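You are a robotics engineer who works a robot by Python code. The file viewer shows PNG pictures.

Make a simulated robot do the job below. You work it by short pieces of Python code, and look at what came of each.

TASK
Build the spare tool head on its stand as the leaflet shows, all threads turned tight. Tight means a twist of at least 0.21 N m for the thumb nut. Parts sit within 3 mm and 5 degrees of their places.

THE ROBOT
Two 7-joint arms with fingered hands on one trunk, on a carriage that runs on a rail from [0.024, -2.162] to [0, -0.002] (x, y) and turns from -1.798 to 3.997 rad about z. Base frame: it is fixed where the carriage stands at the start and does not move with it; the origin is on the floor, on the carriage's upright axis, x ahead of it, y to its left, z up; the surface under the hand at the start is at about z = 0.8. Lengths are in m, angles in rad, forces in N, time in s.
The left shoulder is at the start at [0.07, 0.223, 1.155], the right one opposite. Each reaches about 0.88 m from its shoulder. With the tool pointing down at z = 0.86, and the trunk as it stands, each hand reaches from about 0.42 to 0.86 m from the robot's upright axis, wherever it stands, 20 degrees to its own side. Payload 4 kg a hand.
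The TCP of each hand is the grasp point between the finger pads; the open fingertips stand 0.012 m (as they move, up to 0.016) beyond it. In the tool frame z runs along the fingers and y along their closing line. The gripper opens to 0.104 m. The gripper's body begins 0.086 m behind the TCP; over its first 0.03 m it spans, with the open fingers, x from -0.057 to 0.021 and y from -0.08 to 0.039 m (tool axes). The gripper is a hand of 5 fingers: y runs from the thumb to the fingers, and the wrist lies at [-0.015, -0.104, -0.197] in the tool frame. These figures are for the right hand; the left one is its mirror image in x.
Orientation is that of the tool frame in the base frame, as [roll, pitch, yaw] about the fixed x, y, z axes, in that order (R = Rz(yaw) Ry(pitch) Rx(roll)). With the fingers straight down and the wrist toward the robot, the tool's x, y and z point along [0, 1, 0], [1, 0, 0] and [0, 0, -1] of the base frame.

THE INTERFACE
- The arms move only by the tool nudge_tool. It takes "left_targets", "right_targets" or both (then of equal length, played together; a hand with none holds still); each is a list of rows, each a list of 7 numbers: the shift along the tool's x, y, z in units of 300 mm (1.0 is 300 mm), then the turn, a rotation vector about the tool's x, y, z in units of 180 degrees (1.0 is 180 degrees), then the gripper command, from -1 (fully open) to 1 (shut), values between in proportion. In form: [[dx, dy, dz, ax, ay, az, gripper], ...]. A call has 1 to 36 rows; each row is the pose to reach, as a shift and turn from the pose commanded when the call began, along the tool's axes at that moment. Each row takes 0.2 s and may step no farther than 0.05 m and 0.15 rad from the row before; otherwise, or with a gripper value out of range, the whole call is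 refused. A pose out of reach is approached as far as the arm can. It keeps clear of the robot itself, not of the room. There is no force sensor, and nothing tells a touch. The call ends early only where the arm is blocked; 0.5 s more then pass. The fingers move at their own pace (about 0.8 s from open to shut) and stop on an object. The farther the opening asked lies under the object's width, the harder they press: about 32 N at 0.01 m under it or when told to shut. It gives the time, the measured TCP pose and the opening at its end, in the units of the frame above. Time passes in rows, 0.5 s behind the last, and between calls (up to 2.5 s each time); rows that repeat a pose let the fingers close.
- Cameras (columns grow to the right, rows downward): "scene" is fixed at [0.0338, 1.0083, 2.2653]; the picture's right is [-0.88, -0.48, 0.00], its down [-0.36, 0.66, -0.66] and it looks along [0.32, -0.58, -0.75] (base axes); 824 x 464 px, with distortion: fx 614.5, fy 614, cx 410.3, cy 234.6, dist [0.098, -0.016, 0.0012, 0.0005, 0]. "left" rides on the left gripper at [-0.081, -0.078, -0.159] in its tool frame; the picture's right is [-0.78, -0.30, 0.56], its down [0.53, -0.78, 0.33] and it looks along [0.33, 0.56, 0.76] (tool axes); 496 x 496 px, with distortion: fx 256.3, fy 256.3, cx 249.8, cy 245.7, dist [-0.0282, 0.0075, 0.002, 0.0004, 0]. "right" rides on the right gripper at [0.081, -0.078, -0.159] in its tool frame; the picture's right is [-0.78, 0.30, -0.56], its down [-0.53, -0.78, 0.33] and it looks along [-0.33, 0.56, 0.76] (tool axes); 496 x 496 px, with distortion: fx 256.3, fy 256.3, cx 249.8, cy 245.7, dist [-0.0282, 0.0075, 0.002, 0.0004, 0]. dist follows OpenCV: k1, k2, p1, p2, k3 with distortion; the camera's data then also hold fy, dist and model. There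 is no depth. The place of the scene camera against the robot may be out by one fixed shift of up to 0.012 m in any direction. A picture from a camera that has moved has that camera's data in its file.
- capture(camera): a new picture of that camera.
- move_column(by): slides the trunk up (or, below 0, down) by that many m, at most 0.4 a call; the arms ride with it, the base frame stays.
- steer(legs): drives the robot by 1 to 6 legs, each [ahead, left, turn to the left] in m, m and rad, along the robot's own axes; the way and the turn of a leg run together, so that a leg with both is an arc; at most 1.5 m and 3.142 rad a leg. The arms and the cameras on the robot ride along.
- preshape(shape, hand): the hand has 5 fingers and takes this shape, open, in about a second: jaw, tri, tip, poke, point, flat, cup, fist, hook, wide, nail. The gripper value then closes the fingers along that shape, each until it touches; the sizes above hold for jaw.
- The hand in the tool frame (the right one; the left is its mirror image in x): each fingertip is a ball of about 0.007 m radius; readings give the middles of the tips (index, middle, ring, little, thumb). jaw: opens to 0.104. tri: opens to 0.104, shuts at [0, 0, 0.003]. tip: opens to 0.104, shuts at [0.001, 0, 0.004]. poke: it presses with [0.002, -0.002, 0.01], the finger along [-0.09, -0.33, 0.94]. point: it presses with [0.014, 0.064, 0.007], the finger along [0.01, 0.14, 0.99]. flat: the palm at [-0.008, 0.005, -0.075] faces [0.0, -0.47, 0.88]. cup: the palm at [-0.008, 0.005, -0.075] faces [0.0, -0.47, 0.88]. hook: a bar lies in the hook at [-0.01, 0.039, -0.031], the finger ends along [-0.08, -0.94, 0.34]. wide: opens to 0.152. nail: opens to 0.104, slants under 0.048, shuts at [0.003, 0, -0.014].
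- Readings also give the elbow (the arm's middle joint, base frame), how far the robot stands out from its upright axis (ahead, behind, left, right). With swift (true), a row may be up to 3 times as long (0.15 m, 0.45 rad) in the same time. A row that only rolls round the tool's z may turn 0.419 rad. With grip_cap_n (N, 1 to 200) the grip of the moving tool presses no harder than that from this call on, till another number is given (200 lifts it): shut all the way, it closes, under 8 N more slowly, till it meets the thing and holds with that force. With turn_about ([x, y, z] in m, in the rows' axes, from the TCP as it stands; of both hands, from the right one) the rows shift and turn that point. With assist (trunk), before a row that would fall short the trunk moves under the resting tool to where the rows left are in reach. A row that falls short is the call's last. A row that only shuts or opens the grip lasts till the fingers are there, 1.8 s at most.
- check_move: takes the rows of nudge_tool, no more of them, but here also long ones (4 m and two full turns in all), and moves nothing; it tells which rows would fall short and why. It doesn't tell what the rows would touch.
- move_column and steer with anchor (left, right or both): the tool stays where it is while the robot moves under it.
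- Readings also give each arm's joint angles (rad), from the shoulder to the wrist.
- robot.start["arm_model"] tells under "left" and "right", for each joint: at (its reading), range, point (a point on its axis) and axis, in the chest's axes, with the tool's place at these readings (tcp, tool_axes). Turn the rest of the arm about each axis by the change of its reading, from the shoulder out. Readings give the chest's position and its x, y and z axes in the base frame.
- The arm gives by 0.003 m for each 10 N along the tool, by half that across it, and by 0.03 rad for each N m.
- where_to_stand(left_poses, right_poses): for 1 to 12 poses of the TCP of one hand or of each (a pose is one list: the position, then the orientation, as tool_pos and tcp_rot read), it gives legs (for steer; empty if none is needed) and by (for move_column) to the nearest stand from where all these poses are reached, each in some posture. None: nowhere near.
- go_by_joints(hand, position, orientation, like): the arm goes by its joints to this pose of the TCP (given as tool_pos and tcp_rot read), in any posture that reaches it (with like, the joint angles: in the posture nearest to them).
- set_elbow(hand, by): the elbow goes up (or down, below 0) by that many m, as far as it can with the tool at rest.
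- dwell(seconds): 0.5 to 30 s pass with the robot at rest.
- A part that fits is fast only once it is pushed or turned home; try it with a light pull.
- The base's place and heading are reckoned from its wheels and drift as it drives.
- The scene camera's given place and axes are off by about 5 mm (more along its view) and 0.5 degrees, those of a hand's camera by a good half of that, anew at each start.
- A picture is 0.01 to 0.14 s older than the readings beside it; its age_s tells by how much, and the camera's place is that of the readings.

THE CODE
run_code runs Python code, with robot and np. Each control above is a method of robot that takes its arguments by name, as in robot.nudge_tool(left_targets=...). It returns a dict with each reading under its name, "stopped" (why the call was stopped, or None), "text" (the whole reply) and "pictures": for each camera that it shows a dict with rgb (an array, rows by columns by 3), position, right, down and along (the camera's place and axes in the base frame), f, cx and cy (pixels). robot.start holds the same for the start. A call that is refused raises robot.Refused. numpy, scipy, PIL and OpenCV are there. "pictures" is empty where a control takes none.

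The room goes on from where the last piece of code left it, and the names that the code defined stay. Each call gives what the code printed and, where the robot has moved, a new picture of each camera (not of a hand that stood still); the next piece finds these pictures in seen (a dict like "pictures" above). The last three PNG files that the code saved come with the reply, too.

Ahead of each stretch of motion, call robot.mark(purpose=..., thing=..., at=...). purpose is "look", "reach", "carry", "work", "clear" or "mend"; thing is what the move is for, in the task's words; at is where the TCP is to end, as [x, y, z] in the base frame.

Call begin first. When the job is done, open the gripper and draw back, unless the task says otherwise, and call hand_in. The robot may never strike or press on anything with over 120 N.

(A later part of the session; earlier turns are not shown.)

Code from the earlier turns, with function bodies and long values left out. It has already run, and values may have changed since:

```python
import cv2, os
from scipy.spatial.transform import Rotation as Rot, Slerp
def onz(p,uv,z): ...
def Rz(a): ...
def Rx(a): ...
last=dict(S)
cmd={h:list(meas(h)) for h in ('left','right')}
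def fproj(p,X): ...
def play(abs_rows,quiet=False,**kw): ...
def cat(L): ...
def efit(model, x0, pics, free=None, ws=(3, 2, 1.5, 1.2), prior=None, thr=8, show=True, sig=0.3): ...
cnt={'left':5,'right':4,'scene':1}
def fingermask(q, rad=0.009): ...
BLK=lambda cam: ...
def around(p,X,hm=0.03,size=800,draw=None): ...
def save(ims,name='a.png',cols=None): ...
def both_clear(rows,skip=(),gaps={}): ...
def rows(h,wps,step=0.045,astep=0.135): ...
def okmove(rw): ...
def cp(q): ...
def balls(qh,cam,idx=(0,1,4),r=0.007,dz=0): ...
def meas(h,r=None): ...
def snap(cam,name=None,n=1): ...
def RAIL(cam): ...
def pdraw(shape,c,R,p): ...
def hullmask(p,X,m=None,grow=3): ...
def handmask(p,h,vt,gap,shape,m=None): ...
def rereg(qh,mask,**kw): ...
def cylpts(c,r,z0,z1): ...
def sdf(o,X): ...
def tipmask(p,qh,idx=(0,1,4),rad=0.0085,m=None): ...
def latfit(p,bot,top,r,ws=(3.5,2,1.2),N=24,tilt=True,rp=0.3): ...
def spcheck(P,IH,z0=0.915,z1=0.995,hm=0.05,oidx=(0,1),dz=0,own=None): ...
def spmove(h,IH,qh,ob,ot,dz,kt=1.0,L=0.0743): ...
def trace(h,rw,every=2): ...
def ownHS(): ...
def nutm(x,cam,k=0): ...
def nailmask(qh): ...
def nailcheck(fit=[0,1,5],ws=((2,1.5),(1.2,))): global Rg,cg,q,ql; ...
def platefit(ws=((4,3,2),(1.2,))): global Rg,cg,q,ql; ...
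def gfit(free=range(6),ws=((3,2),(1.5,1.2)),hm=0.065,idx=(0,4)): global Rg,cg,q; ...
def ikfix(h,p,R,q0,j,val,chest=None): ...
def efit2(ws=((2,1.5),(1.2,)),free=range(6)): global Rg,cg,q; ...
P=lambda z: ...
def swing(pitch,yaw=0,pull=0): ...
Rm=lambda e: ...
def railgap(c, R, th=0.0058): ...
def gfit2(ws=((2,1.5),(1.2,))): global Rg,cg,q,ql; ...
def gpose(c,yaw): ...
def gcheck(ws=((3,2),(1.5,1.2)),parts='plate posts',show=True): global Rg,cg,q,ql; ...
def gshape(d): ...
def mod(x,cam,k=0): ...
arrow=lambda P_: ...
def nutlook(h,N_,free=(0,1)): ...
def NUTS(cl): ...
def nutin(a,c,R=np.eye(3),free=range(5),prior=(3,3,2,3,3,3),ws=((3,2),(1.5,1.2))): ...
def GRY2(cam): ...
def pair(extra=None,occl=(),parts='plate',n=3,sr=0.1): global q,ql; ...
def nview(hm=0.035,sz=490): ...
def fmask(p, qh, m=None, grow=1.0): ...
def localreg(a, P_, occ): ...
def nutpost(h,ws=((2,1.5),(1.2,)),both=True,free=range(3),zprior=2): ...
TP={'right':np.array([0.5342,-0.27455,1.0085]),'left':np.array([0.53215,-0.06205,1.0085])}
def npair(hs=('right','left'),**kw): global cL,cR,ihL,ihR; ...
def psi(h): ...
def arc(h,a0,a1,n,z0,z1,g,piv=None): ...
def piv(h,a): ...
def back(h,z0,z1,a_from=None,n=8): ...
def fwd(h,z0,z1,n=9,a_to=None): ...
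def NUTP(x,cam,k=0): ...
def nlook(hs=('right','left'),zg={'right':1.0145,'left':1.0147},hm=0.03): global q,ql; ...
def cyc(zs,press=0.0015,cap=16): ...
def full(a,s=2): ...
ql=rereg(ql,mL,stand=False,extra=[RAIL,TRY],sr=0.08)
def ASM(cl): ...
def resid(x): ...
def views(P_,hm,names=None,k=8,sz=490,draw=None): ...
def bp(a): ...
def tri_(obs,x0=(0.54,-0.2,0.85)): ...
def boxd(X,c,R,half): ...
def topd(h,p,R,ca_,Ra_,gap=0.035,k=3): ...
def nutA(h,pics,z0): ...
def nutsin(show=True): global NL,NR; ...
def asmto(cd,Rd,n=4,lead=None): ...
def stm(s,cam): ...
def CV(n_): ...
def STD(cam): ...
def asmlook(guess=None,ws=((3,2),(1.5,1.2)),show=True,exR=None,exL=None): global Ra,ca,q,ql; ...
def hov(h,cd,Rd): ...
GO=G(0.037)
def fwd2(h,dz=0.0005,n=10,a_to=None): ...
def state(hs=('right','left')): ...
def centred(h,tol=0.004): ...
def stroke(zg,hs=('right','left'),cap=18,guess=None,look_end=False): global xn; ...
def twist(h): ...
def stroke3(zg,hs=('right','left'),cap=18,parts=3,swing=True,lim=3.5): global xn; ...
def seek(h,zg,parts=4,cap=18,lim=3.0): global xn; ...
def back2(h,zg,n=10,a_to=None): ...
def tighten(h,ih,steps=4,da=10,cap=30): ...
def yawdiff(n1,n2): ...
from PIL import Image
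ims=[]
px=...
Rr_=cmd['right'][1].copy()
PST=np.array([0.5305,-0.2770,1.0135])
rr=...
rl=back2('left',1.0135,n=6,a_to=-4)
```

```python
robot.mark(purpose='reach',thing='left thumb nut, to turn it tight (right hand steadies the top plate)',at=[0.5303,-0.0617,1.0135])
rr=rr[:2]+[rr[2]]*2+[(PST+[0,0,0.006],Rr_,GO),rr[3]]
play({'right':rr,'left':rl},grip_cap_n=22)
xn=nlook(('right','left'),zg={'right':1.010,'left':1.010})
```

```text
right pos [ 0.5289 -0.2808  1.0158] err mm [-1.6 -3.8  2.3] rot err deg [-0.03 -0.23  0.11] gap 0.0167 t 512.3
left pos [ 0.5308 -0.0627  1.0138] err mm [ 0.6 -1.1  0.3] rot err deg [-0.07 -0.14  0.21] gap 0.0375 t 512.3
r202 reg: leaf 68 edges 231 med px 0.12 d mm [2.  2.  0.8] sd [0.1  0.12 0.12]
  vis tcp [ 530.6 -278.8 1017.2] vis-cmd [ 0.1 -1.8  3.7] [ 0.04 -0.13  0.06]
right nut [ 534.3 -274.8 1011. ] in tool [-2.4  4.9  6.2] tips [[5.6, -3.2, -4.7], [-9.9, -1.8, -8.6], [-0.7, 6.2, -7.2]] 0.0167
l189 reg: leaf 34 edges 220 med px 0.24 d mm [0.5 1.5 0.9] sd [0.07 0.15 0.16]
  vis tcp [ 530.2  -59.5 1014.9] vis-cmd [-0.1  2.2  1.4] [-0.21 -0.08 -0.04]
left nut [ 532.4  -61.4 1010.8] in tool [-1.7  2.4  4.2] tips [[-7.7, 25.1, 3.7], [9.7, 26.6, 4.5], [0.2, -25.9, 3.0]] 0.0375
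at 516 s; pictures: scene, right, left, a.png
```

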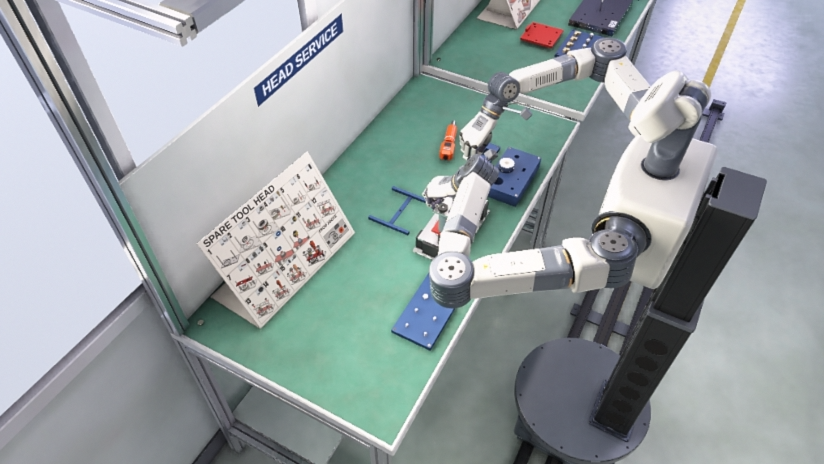

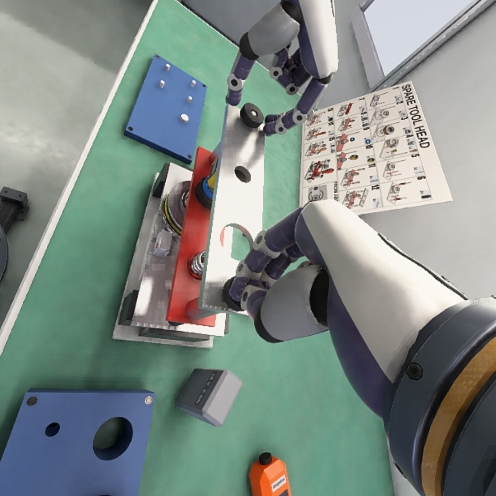

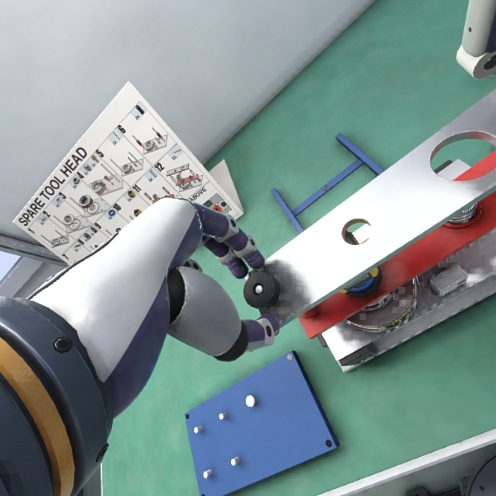

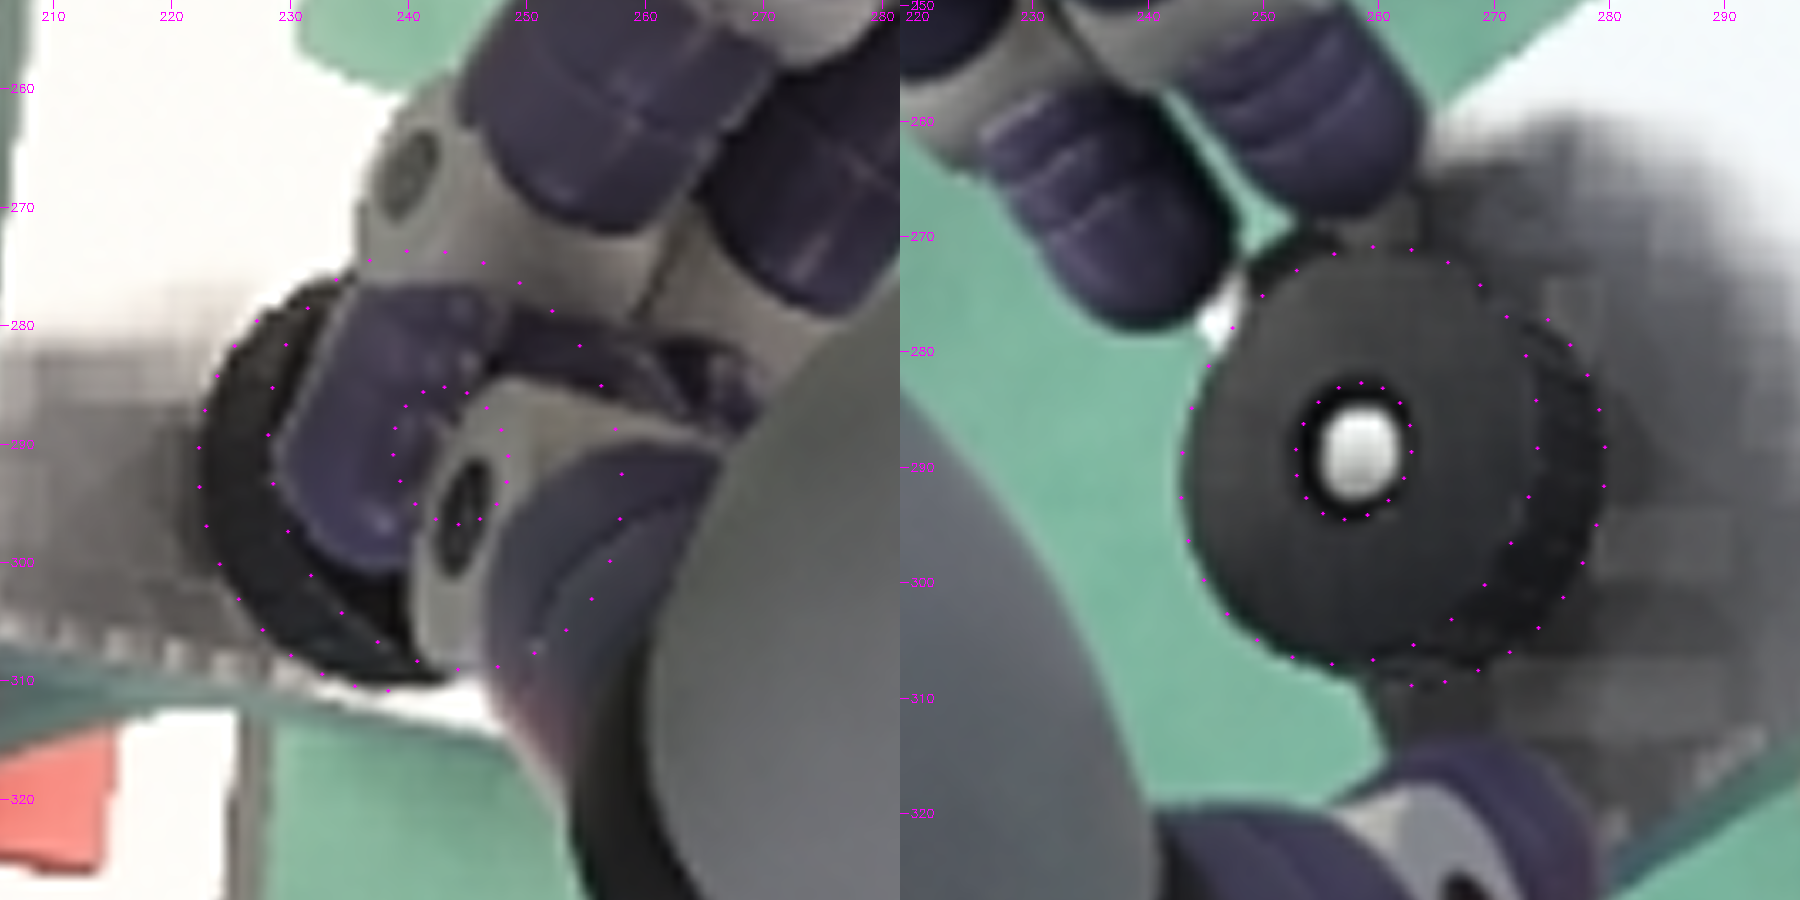

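```python
p,R=cmd['left']
# tilt 2 deg so that the thumb (tool -y) goes as low as the fingers
Rt=R@Rx(-2); print('thumb dz',(Rt@np.array([0,-0.0185,0.003]))[2]-(R@np.array([0,-0.0185,0.003]))[2])
p1=np.array([p[0]+0.0015,p[1]-0.001,1.0082])
robot.mark(purpose='reach',thing='left thumb nut',at=list(p1))
play({'left':[(p1,Rt,0.33)]})
state(('right',))
xn.update(nlook(('left',),zg={'left':1.0102}))
cnt['right']+=1;n_='r%d'%cnt['right'];snap('right',n_,3);a=CV(n_)
save([around(a,np.r_[TP['left'][:2],1.003],0.045,900,draw=[(balls(ql,a['position']),(0,255,255))])],'b.png')
```

```text
thumb dz -0.000643813170053555
left pos [ 0.5306 -0.0626  1.0106] err mm [-1.1  0.   2.4] rot err deg [-0.23  0.03 -0.02] gap 0.0355 t 517.1
   right psi 73 err [-1.6 -3.8  2.3] yaw err 0.11 gap 0.0171 tips [[5.6, -3.2], [-9.9, -1.8], [-0.7, 6.2]]
l190 reg: leaf 30 edges 203 med px 0.21 d mm [0.2 0.8 1.3] sd [0.07 0.16 0.17]
  vis tcp [ 532.6  -61.  1012.2] vis-cmd [0.8 1.7 4. ] [-0.34  0.08  0.03]
left nut [ 532.6  -61.6 1010.4] in tool [-0.6 -0.   1.8] tips [[-8.3, 24.4, 3.9], [8.9, 23.8, 3.8], [0.3, -23.9, 2.1]] 0.0355
at 521 s; pictures: scene, left, a.png, b.png
```

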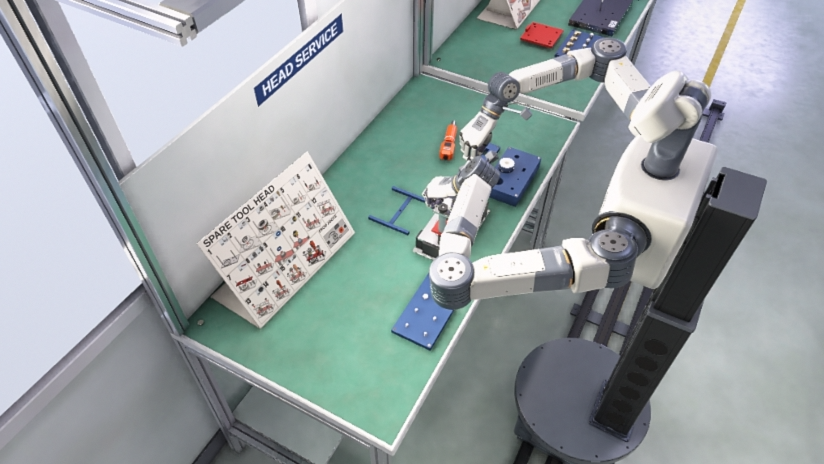

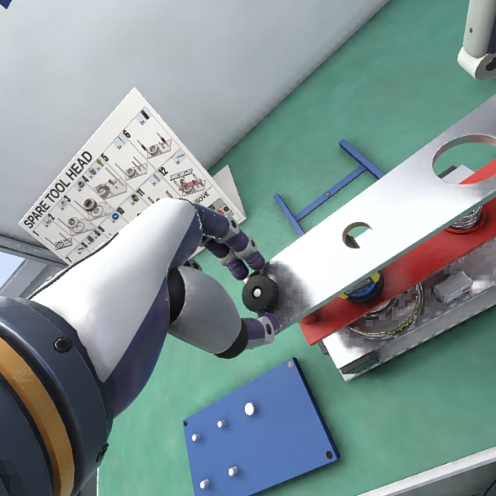

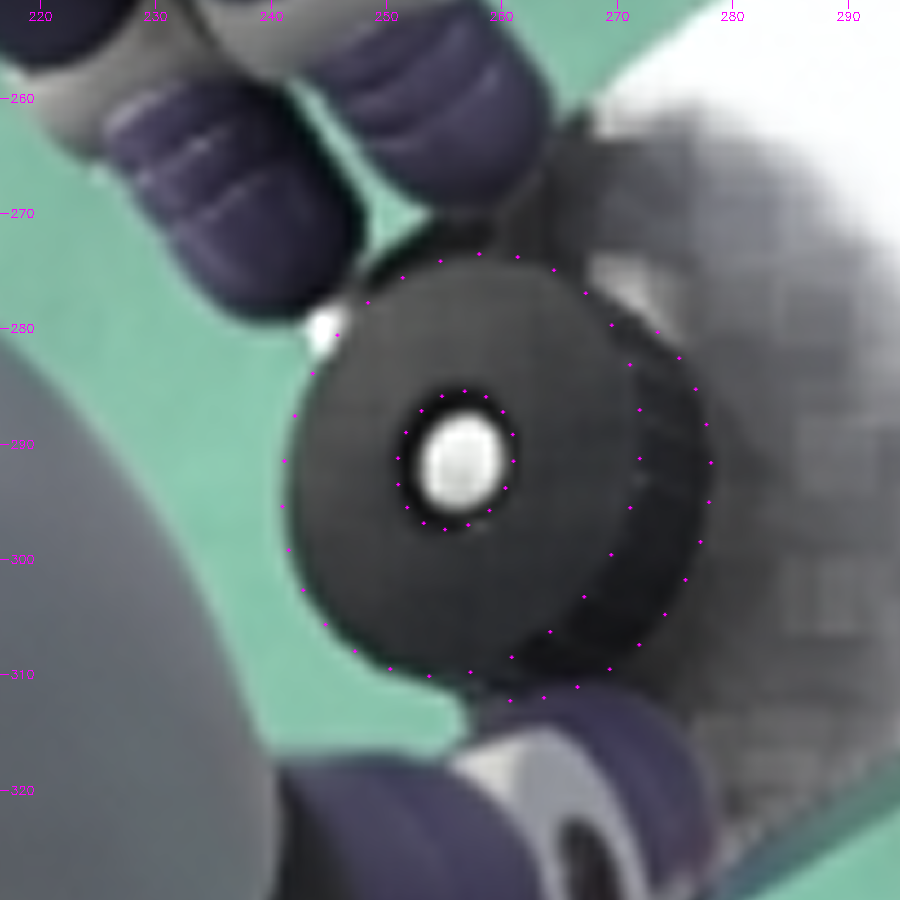

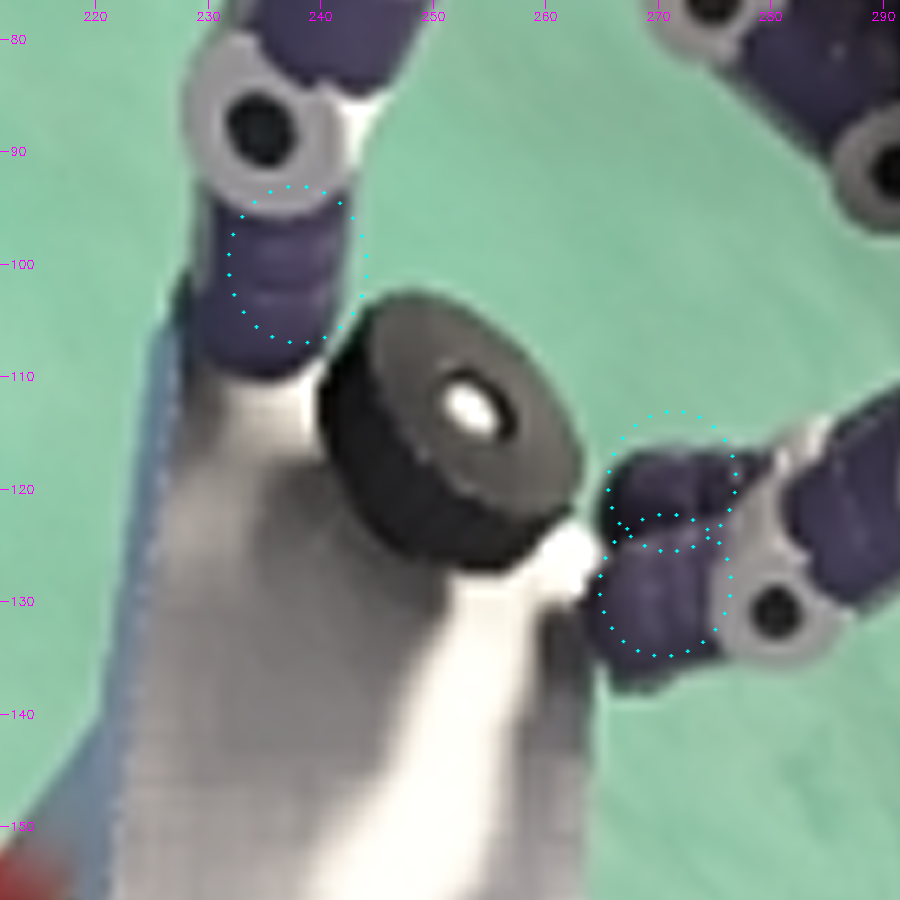

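```python
m=handmask(a,'left',ql['vt'],0.04,'tri',fingermask(cp(a))['mask'])
m=hullmask(a,cylpts(TP['right'],0.03,0.996,1.05),m)
a=rereg(a,m,parts='plate',extra=[GRY2,RAIL,BLK],sr=0.1)
v,Rv=ql['vt']
for dz in(0,0.003,0.006):
    pass
save([around(a,np.r_[TP['left'][:2],1.003],0.04,950,draw=[(balls(ql,a['position'],dz=0.004,r=0.0065),(0,255,255)),pdraw(NUTS,np.array([0.5326,-0.0616,1.0104]),np.eye(3),a)]),around(ql,np.r_[TP['left'][:2],1.003],0.04,950,draw=[(balls(ql,ql['position'],dz=0.004,r=0.0065),(0,255,255))])],'b.png')
```

```text
r203 reg: leaf 68 edges 221 med px 0.12 d mm [1.9 2.2 0.7] sd [0.1  0.14 0.13]
  vis tcp [ 530.6 -278.7 1017.2] vis-cmd [ 0.1 -1.7  3.7] [ 0.04 -0.16  0.04]
at 521 s; pictures: b.png
```

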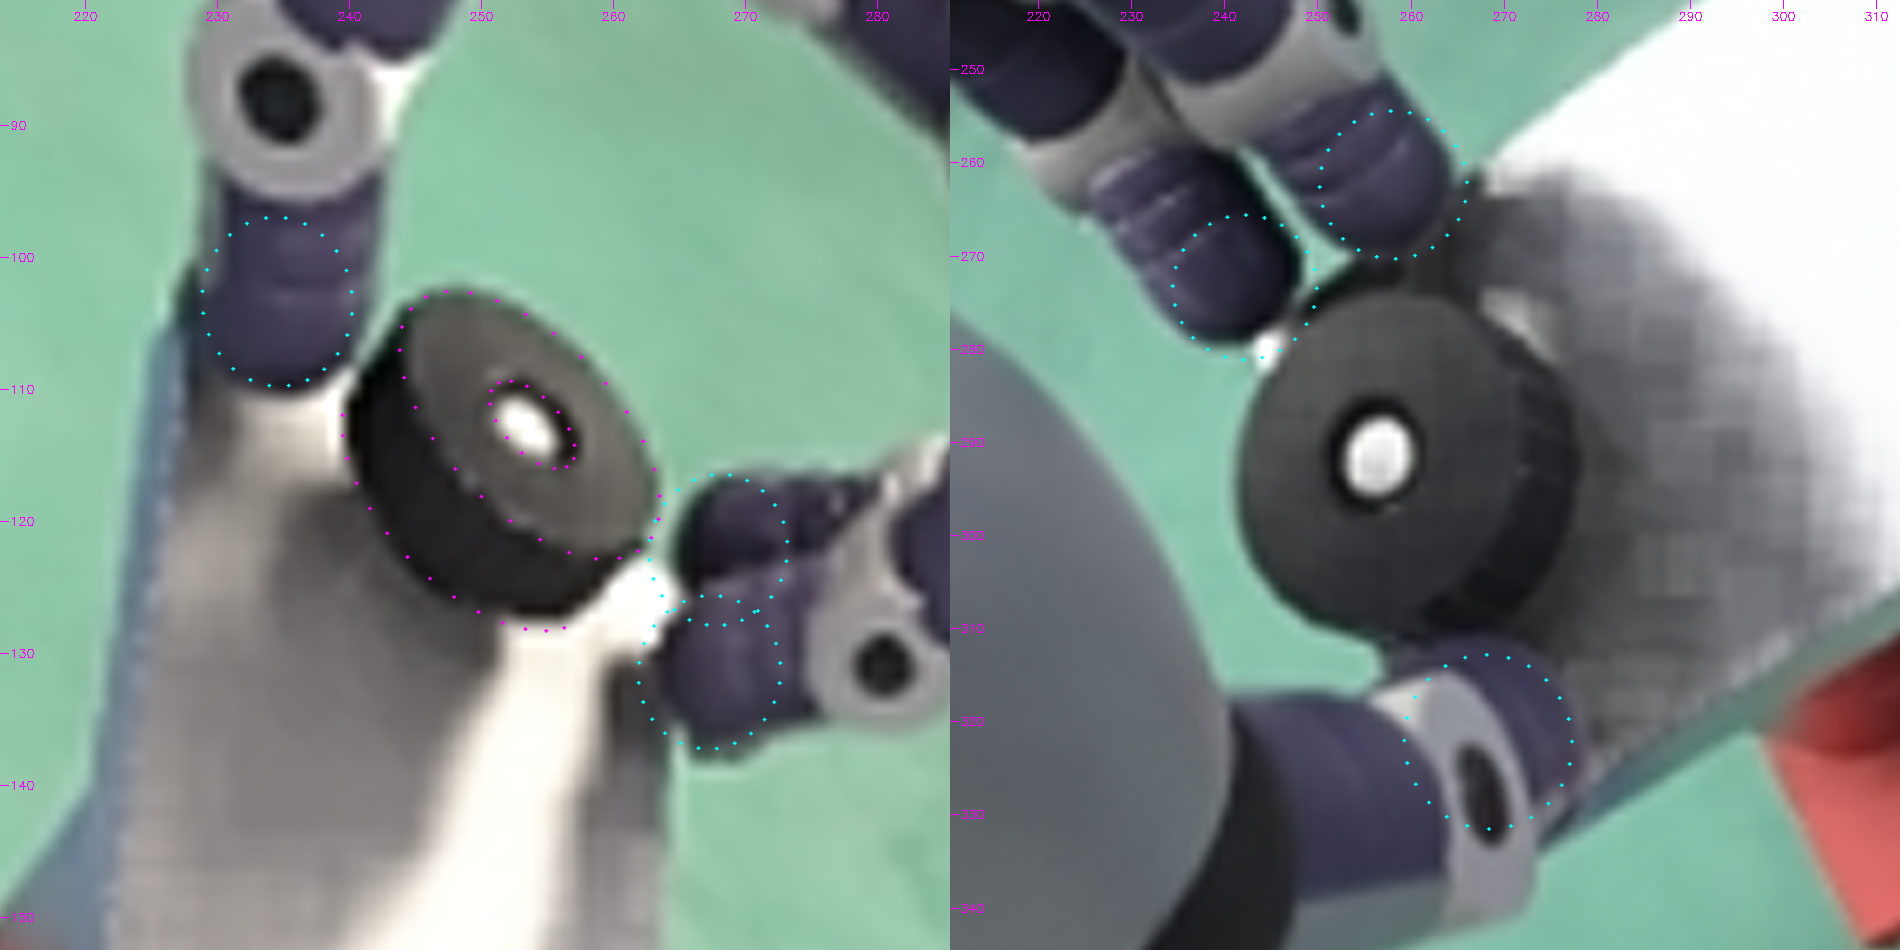

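```python
def tight2(h,w=0.014,cap=26,das=(12,9,9,9),lim=6.5,zc=None):
    p,R=cmd[h];p=p.copy()
    if zc: p[2]=zc
    g=1-w/0.052;log=[]
    def rd(tag):
        t=np.array(last[h+'_fingertips'])[[0,1,4]]*1e3;pm,Rm_=meas(h)
        print(tag,'t',last['time_s'],'err',((pm-cmd[h][0])*1e3).round(1),'rot',np.degrees(Rot.from_matrix(Rm_@cmd[h][1].T).as_rotvec()).round(2),'gap',last[h+'_finger_gap'],'twist %.1f'%twist(h)[0],t.round(1).tolist())
        return t
    play({h:[(p,R,g)]},grip_cap_n=cap,quiet=True);t=rd('shut');t0=twist(h)[0];a_=0
    for da in das:
        if last[h+'_finger_gap']<0.0155: break
        a_+=da;play({h:[(p,R@Rz(a_),g)]},quiet=True);t=rd('turn %d'%a_)
        if abs(twist(h)[0]-t0)>lim or abs(t[2,0])>7: break
    cnt[h]+=1;n1=h[0]+str(cnt[h]);snap(h,n1,1)
    p,R=cmd[h];play({h:[(p,R,0.33)]},quiet=True);rd('open')
    cnt[h]+=1;n2=h[0]+str(cnt[h]);snap(h,n2,1);return n1,n2
R=cmd['left'][1];R2=R@Rz(10);print('psi change for +10 about tool z:',np.degrees(np.arctan2(R2[1,1],R2[0,1]))-psi('left'))
assert np.degrees(np.arctan2(R2[1,1],R2[0,1]))<psi('left')
robot.mark(purpose='work',thing='left thumb nut: turn tight',at=[0.5318,-0.0627,1.0088])
n1,n2=tight2('left',zc=1.0088)
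yawdiff(n1,n2)
save([around(CV(n_),np.r_[TP['left'][:2],1.006],0.035,900) for n_ in(n1,n2)],'a.png')
```

```text
psi change for +10 about tool z: -10.005972299946407
shut t 522.5 err [-1.4 -0.2  1.5] rot [-0.22  0.21  0.04] gap 0.0219 twist 1.2 [[-8.7, 17.2, 3.2], [10.2, 15.0, 2.1], [-0.4, -18.3, 1.7]]
turn 12 t 523.5 err [-0.6  0.6  1.6] rot [0.08 0.13 0.29] gap 0.0214 twist 4.9 [[-7.5, 18.0, 4.0], [10.6, 14.3, 1.9], [-3.4, -17.3, 1.9]]
turn 21 t 524.5 err [-0.   2.6  1.1] rot [0.05 0.04 0.35] gap 0.0218 twist 3.5 [[-7.4, 17.5, 3.2], [9.7, 13.2, 2.5], [-2.3, -18.2, 2.1]]
turn 30 t 525.4 err [3.2 1.8 0.2] rot [-0.06 -0.05  0.52] gap 0.0176 twist -7.6 [[-8.6, 16.0, 3.4], [9.6, 9.2, 0.6], [8.1, -12.4, 1.7]]
open t 526.7 err [-0.  -2.5  0. ] rot [-0.19 -0.03  0.12] gap 0.04 twist 0.1 [[-8.9, 31.2, 3.3], [9.1, 24.8, 4.1], [0.0, -26.1, 2.9]]
hand sprang by [-0.6  -3.49 -0.58 -0.1   0.42 -0.57] 234
at 527 s; pictures: scene, right, left, a.png
```

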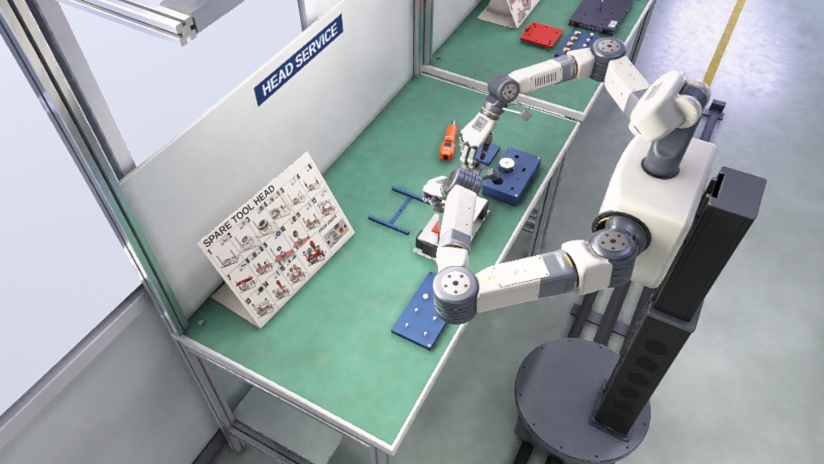

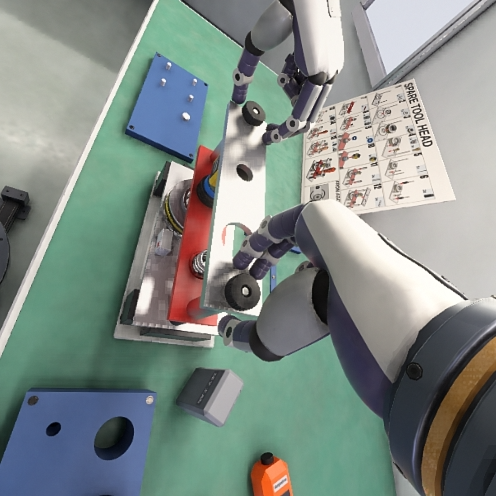

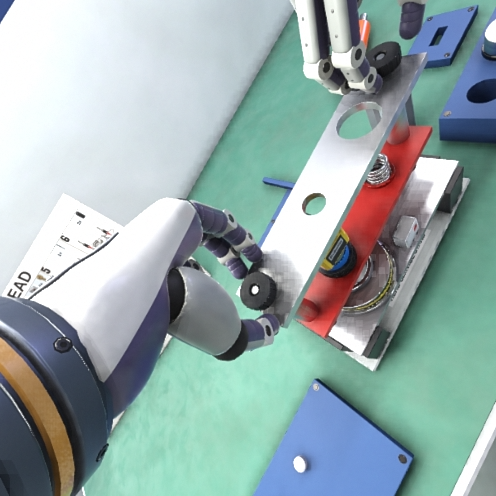

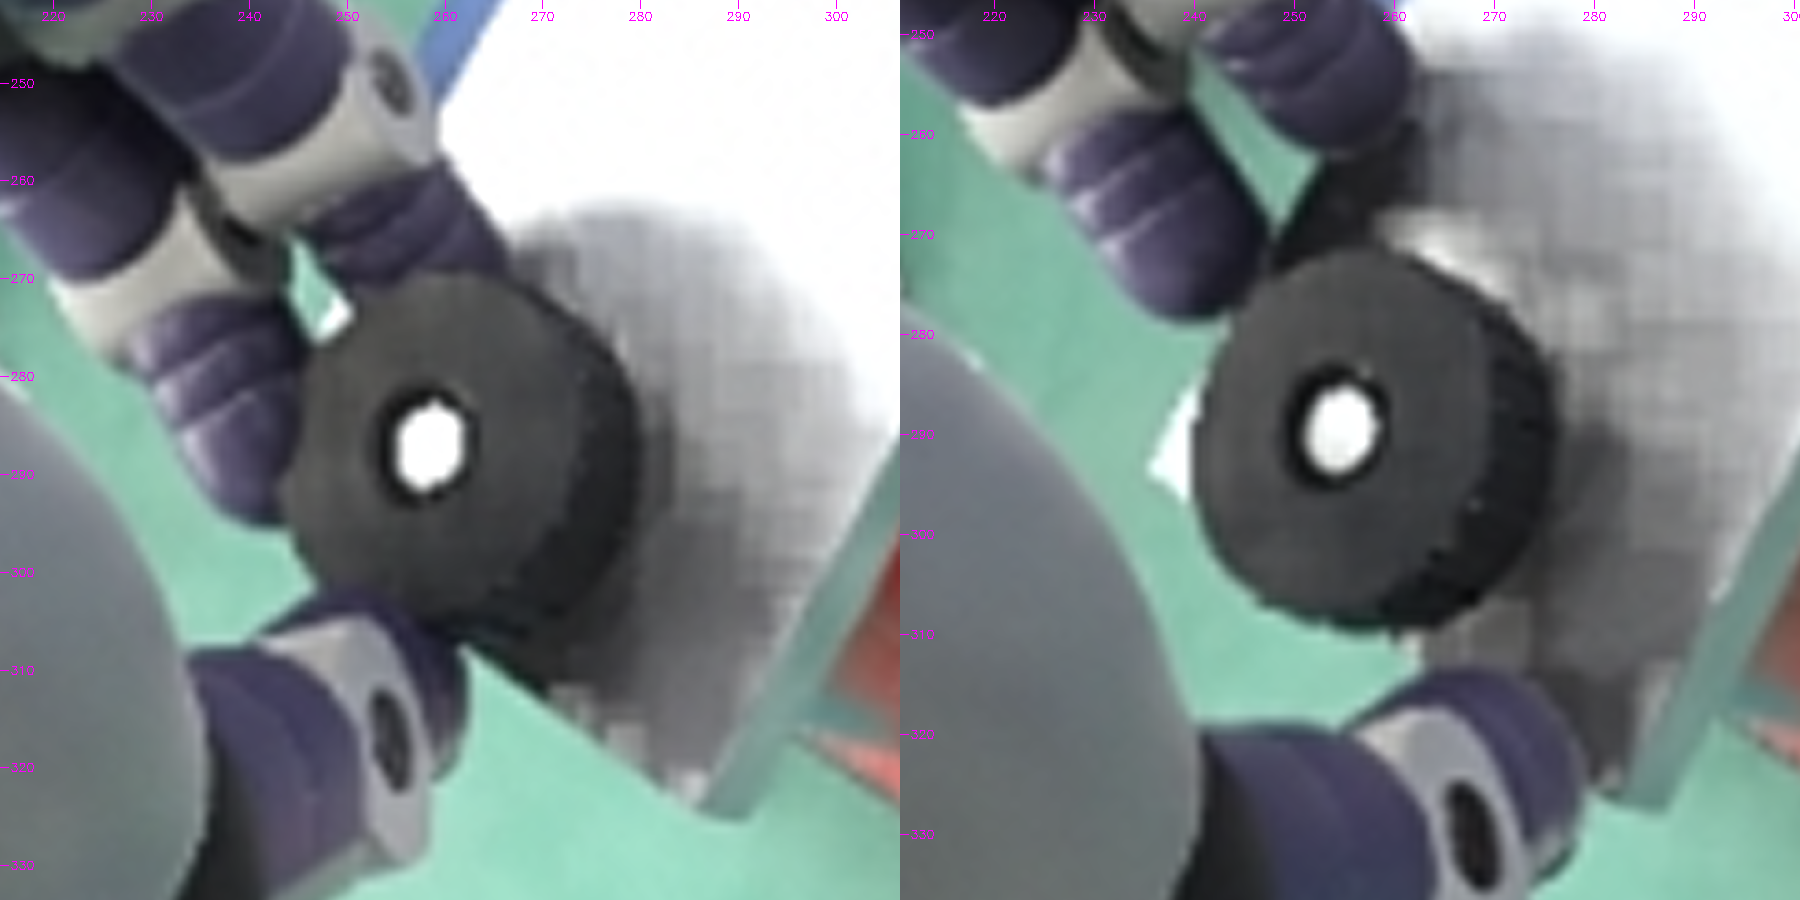

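```python
from scipy.ndimage import map_coordinates, gaussian_filter1d
def knurl(a,h,Ns=range(20,64),show=False):
    b=cp(a);b['mask']=fmask(a,a)
    x=efit(NUTP,[*(TP[h][:2]*1e3),1010.3],[b],ws=(5,3,2,1.2),prior=(3,3,0.3),show=False)/1e3
    d=a['position']-x;a0=np.arctan2(d[1],d[0]);th=a0+np.radians(np.arange(-180,180,0.5))
    g=np.array(a['rgb']).astype(float).mean(2)
    zs=np.linspace(-0.0085,-0.0012,12)
    W=np.array([[x+[0.0141*np.cos(t),0.0141*np.sin(t),z_] for t in th] for z_ in zs]);uv=fproj(a,W.reshape(-1,3))
    I=map_coordinates(g,[uv[:,1],uv[:,0]],order=3).reshape(len(zs),-1)
    rs=np.linspace(0.0125,0.0155,12)
    W=np.array([[x+[r_*np.cos(t),r_*np.sin(t),-0.0005] for t in th] for r_ in rs]);uv=fproj(a,W.reshape(-1,3))
    J=map_coordinates(g,[uv[:,1],uv[:,0]],order=3).reshape(len(rs),-1)
    return th,I,J,x
cnt['left']+=1;nL='l%d'%cnt['left'];snap('left',nL,8)
out=[];
for n_ in ['l184','l186','l189','l190',nL]:
    a=CV(n_);th,I,J,x=knurl(a,'left')
    k=np.abs(th-th[360])<np.radians(55);s=I.mean(0);s=(s-gaussian_filter1d(s,14))*k*np.cos((th-th[360])/np.radians(55)*np.pi/2)
    P=[(N,(s*np.exp(-1j*N*th)).sum()/k.sum()) for N in range(16,70)];best=sorted(P,key=lambda t:-abs(t[1]))[:3]
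    print(n_,(x*1e3).round(1),[(N,round(abs(c),2),round(np.degrees(np.angle(c)))) for N,c in best])
    A_=np.clip((I-I[:,300:420].mean())*6+128,0,255);B_=np.clip(J*1.3,0,255)
    out.append(cv2.resize(np.vstack([A_,B_]).astype('uint8'),(1800,200),interpolation=cv2.INTER_CUBIC))
Image.fromarray(np.vstack(out)).save('a.png')
```

```text
l184 [ 531.8  -62.3 1010.1] [(22, np.float64(0.99), -93), (21, np.float64(0.91), 65), (23, np.float64(0.84), 111)]
l186 [ 530.8  -61.6 1010.3] [(17, np.float64(1.58), 168), (18, np.float64(1.56), 46), (19, np.float64(1.54), -75)]
l189 [ 532.7  -61.2 1010.3] [(21, np.float64(0.81), 117), (22, np.float64(0.73), -100), (20, np.float64(0.66), -25)]
l190 [ 532.7  -61.6 1010.3] [(22, np.float64(0.73), -110), (21, np.float64(0.64), 111), (23, np.float64(0.64), 27)]
l193 [ 531.9  -63.6 1010.2] [(20, np.float64(0.71), -67), (21, np.float64(0.69), 104), (19, np.float64(0.57), 119)]
at 527 s; pictures: a.png
```

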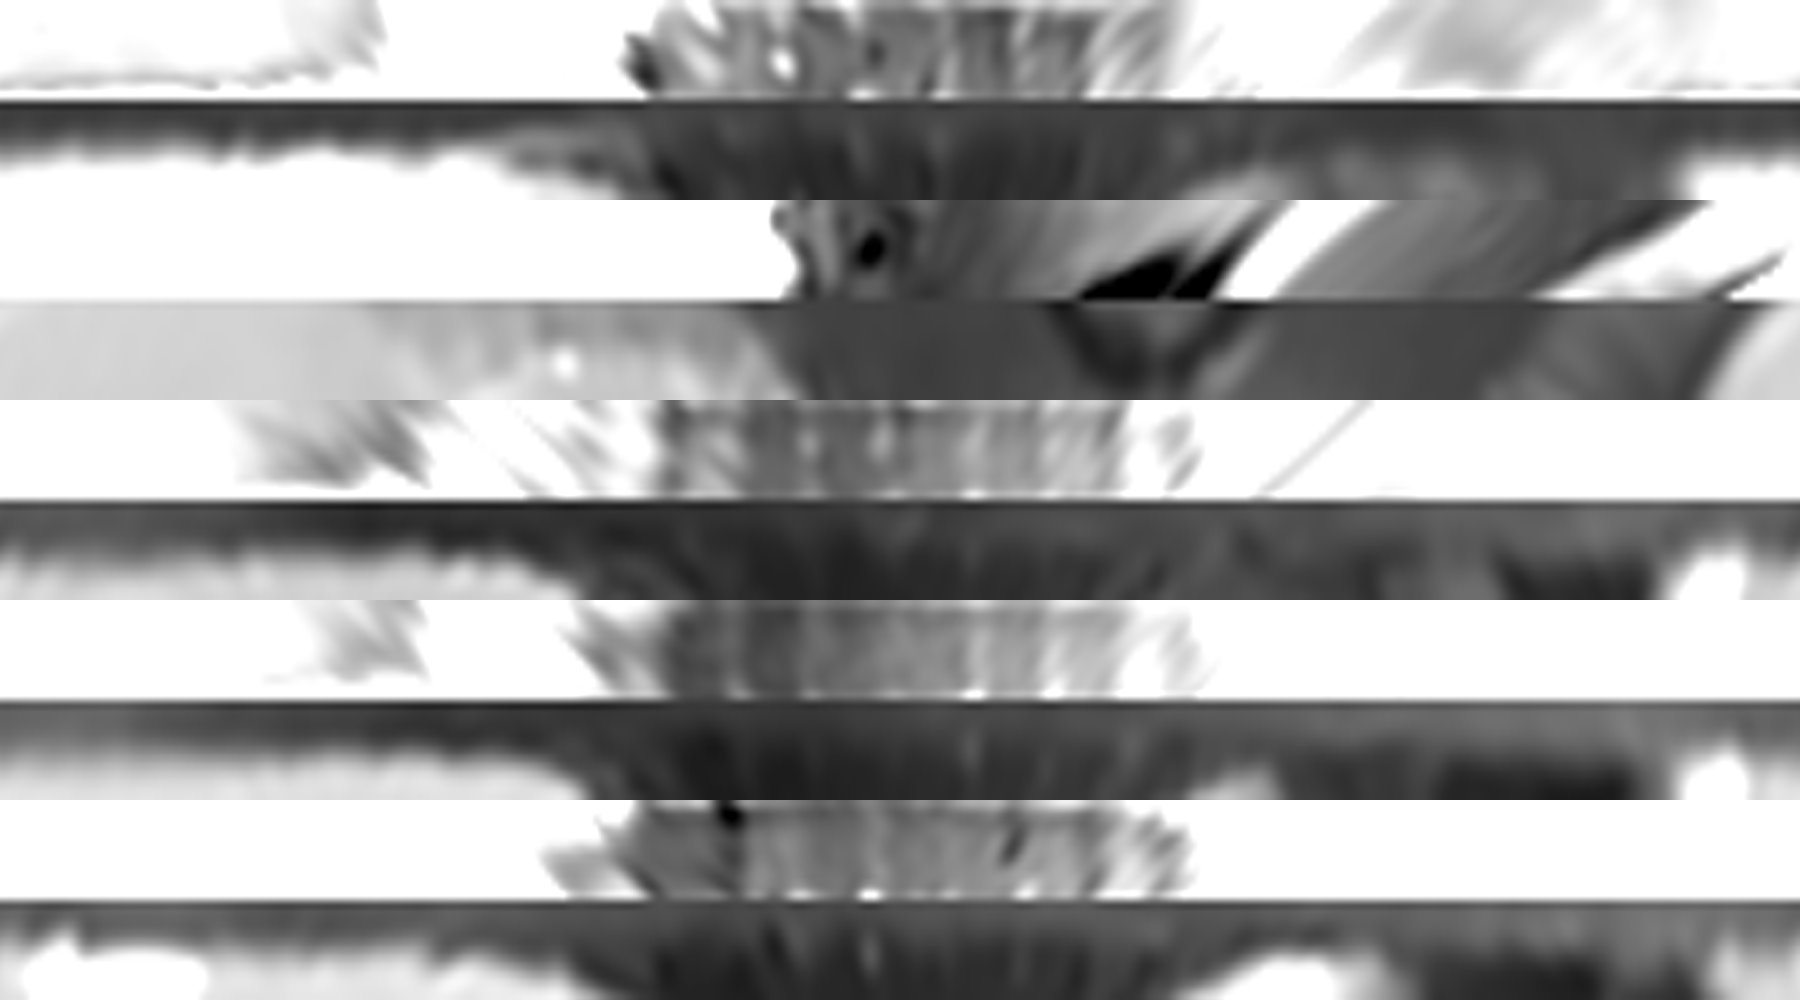

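```python
def kphase(n_,N=22,zr=slice(0,12)):
    a=CV(n_);h=a['hand'];th,I,J,x=knurl(a,h)
    k=np.abs(th-th[360])<np.radians(50);w=k*np.cos((th-th[360])/np.radians(50)*np.pi/2)
    s=np.log(I[zr].mean(0));s=(s-gaussian_filter1d(s,12))*w
    c=(s*np.exp(-1j*N*th)).sum()/w.sum();c2=(s*np.exp(-2j*N*th)).sum()/w.sum()
    print(n_,'view %.0f'%np.degrees(th[360]),(x*1e3).round(1),'amp %.3f'%abs(c),'rib at %.1f deg'%((-np.degrees(np.angle(c))/N)%(360/N)),'2nd: amp %.3f at %.1f'%(abs(c2),(-np.degrees(np.angle(c2))/N/2)%(180/N)))
    return th,I
cnt['right']+=1;nR='r%d'%cnt['right'];snap('right',nR,8)
out=[]
for n_ in ['l180','l181','l182','l183','l184','l188','l189','l190','l191','l192',nL,'r193','r194','r195','r197','r198','r201',nR]:
    th,I=kphase(n_)
    A_=np.clip((I-I[:,300:420].mean())*7+128,0,255);T=np.degrees(th)
    g_=np.arange(0,360,0.25);off=(g_[None]-T[0])%360
    A2=np.array([np.interp(off[0],T-T[0],r_) for r_ in A_]);A2[:,np.abs(off[0]-180)>70]=0
    im=cv2.resize(A2.astype('uint8'),(1800,70),interpolation=cv2.INTER_CUBIC);cv2.putText(im,n_,(5,50),0,1,255,2);out.append(im)
Image.fromarray(np.vstack(out)).save('a.png')
```

```text
l180 view -138 [ 532.8  -61.  1010.4] amp 0.019 rib at 7.6 deg 2nd: amp 0.009 at 6.6
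l181 view 91 [ 532.2  -61.9 1010.1] amp 0.012 rib at 16.2 deg 2nd: amp 0.005 at 2.9
l182 view -138 [ 532.1  -61.1 1010.4] amp 0.015 rib at 10.5 deg 2nd: amp 0.012 at 1.4
l183 view 91 [ 532.5  -62.2 1010.2] amp 0.019 rib at 8.0 deg 2nd: amp 0.006 at 1.6
l184 view 159 [ 531.8  -62.3 1010.1] amp 0.037 rib at 4.2 deg 2nd: amp 0.022 at 4.1
l188 view 148 [ 531.2  -63.3 1010.1] amp 0.035 rib at 11.1 deg 2nd: amp 0.013 at 2.7
l189 view -141 [ 532.7  -61.2 1010.3] amp 0.031 rib at 4.4 deg 2nd: amp 0.015 at 4.1
l190 view -141 [ 532.7  -61.6 1010.3] amp 0.032 rib at 5.1 deg 2nd: amp 0.011 at 4.7
l191 view -171 [ 532.6  -62.7 1010.3] amp 0.010 rib at 2.8 deg 2nd: amp 0.006 at 2.5
l192 view -170 [ 531.9  -63.6 1010.1] amp 0.019 rib at 4.1 deg 2nd: amp 0.018 at 3.9
l193 view -170 [ 531.9  -63.6 1010.2] amp 0.021 rib at 3.9 deg 2nd: amp 0.017 at 3.9
r193 view -95 [ 534.3 -274.1 1010.2] amp 0.003 rib at 4.8 deg 2nd: amp 0.006 at 6.4
r194 view 94 [ 534.4 -274.6 1010.3] amp 0.011 rib at 0.3 deg 2nd: amp 0.011 at 2.3
r195 view -95 [ 534.3 -274.6 1010.2] amp 0.005 rib at 2.1 deg 2nd: amp 0.006 at 4.9
r197 view -153 [ 535.4 -274.3 1010.2] amp 0.038 rib at 2.3 deg 2nd: amp 0.019 at 1.3
r198 view -152 [ 535.4 -274.1 1010.1] amp 0.019 rib at 2.0 deg 2nd: amp 0.017 at 1.9
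r201 view -146 [ 534.  -274.9 1010.1] amp 0.010 rib at 2.7 deg 2nd: amp 0.012 at 1.3
r204 view -151 [ 532.3 -274.9 1010.1] amp 0.023 rib at 2.8 deg 2nd: amp 0.014 at 1.3
at 527 s; pictures: a.png
```

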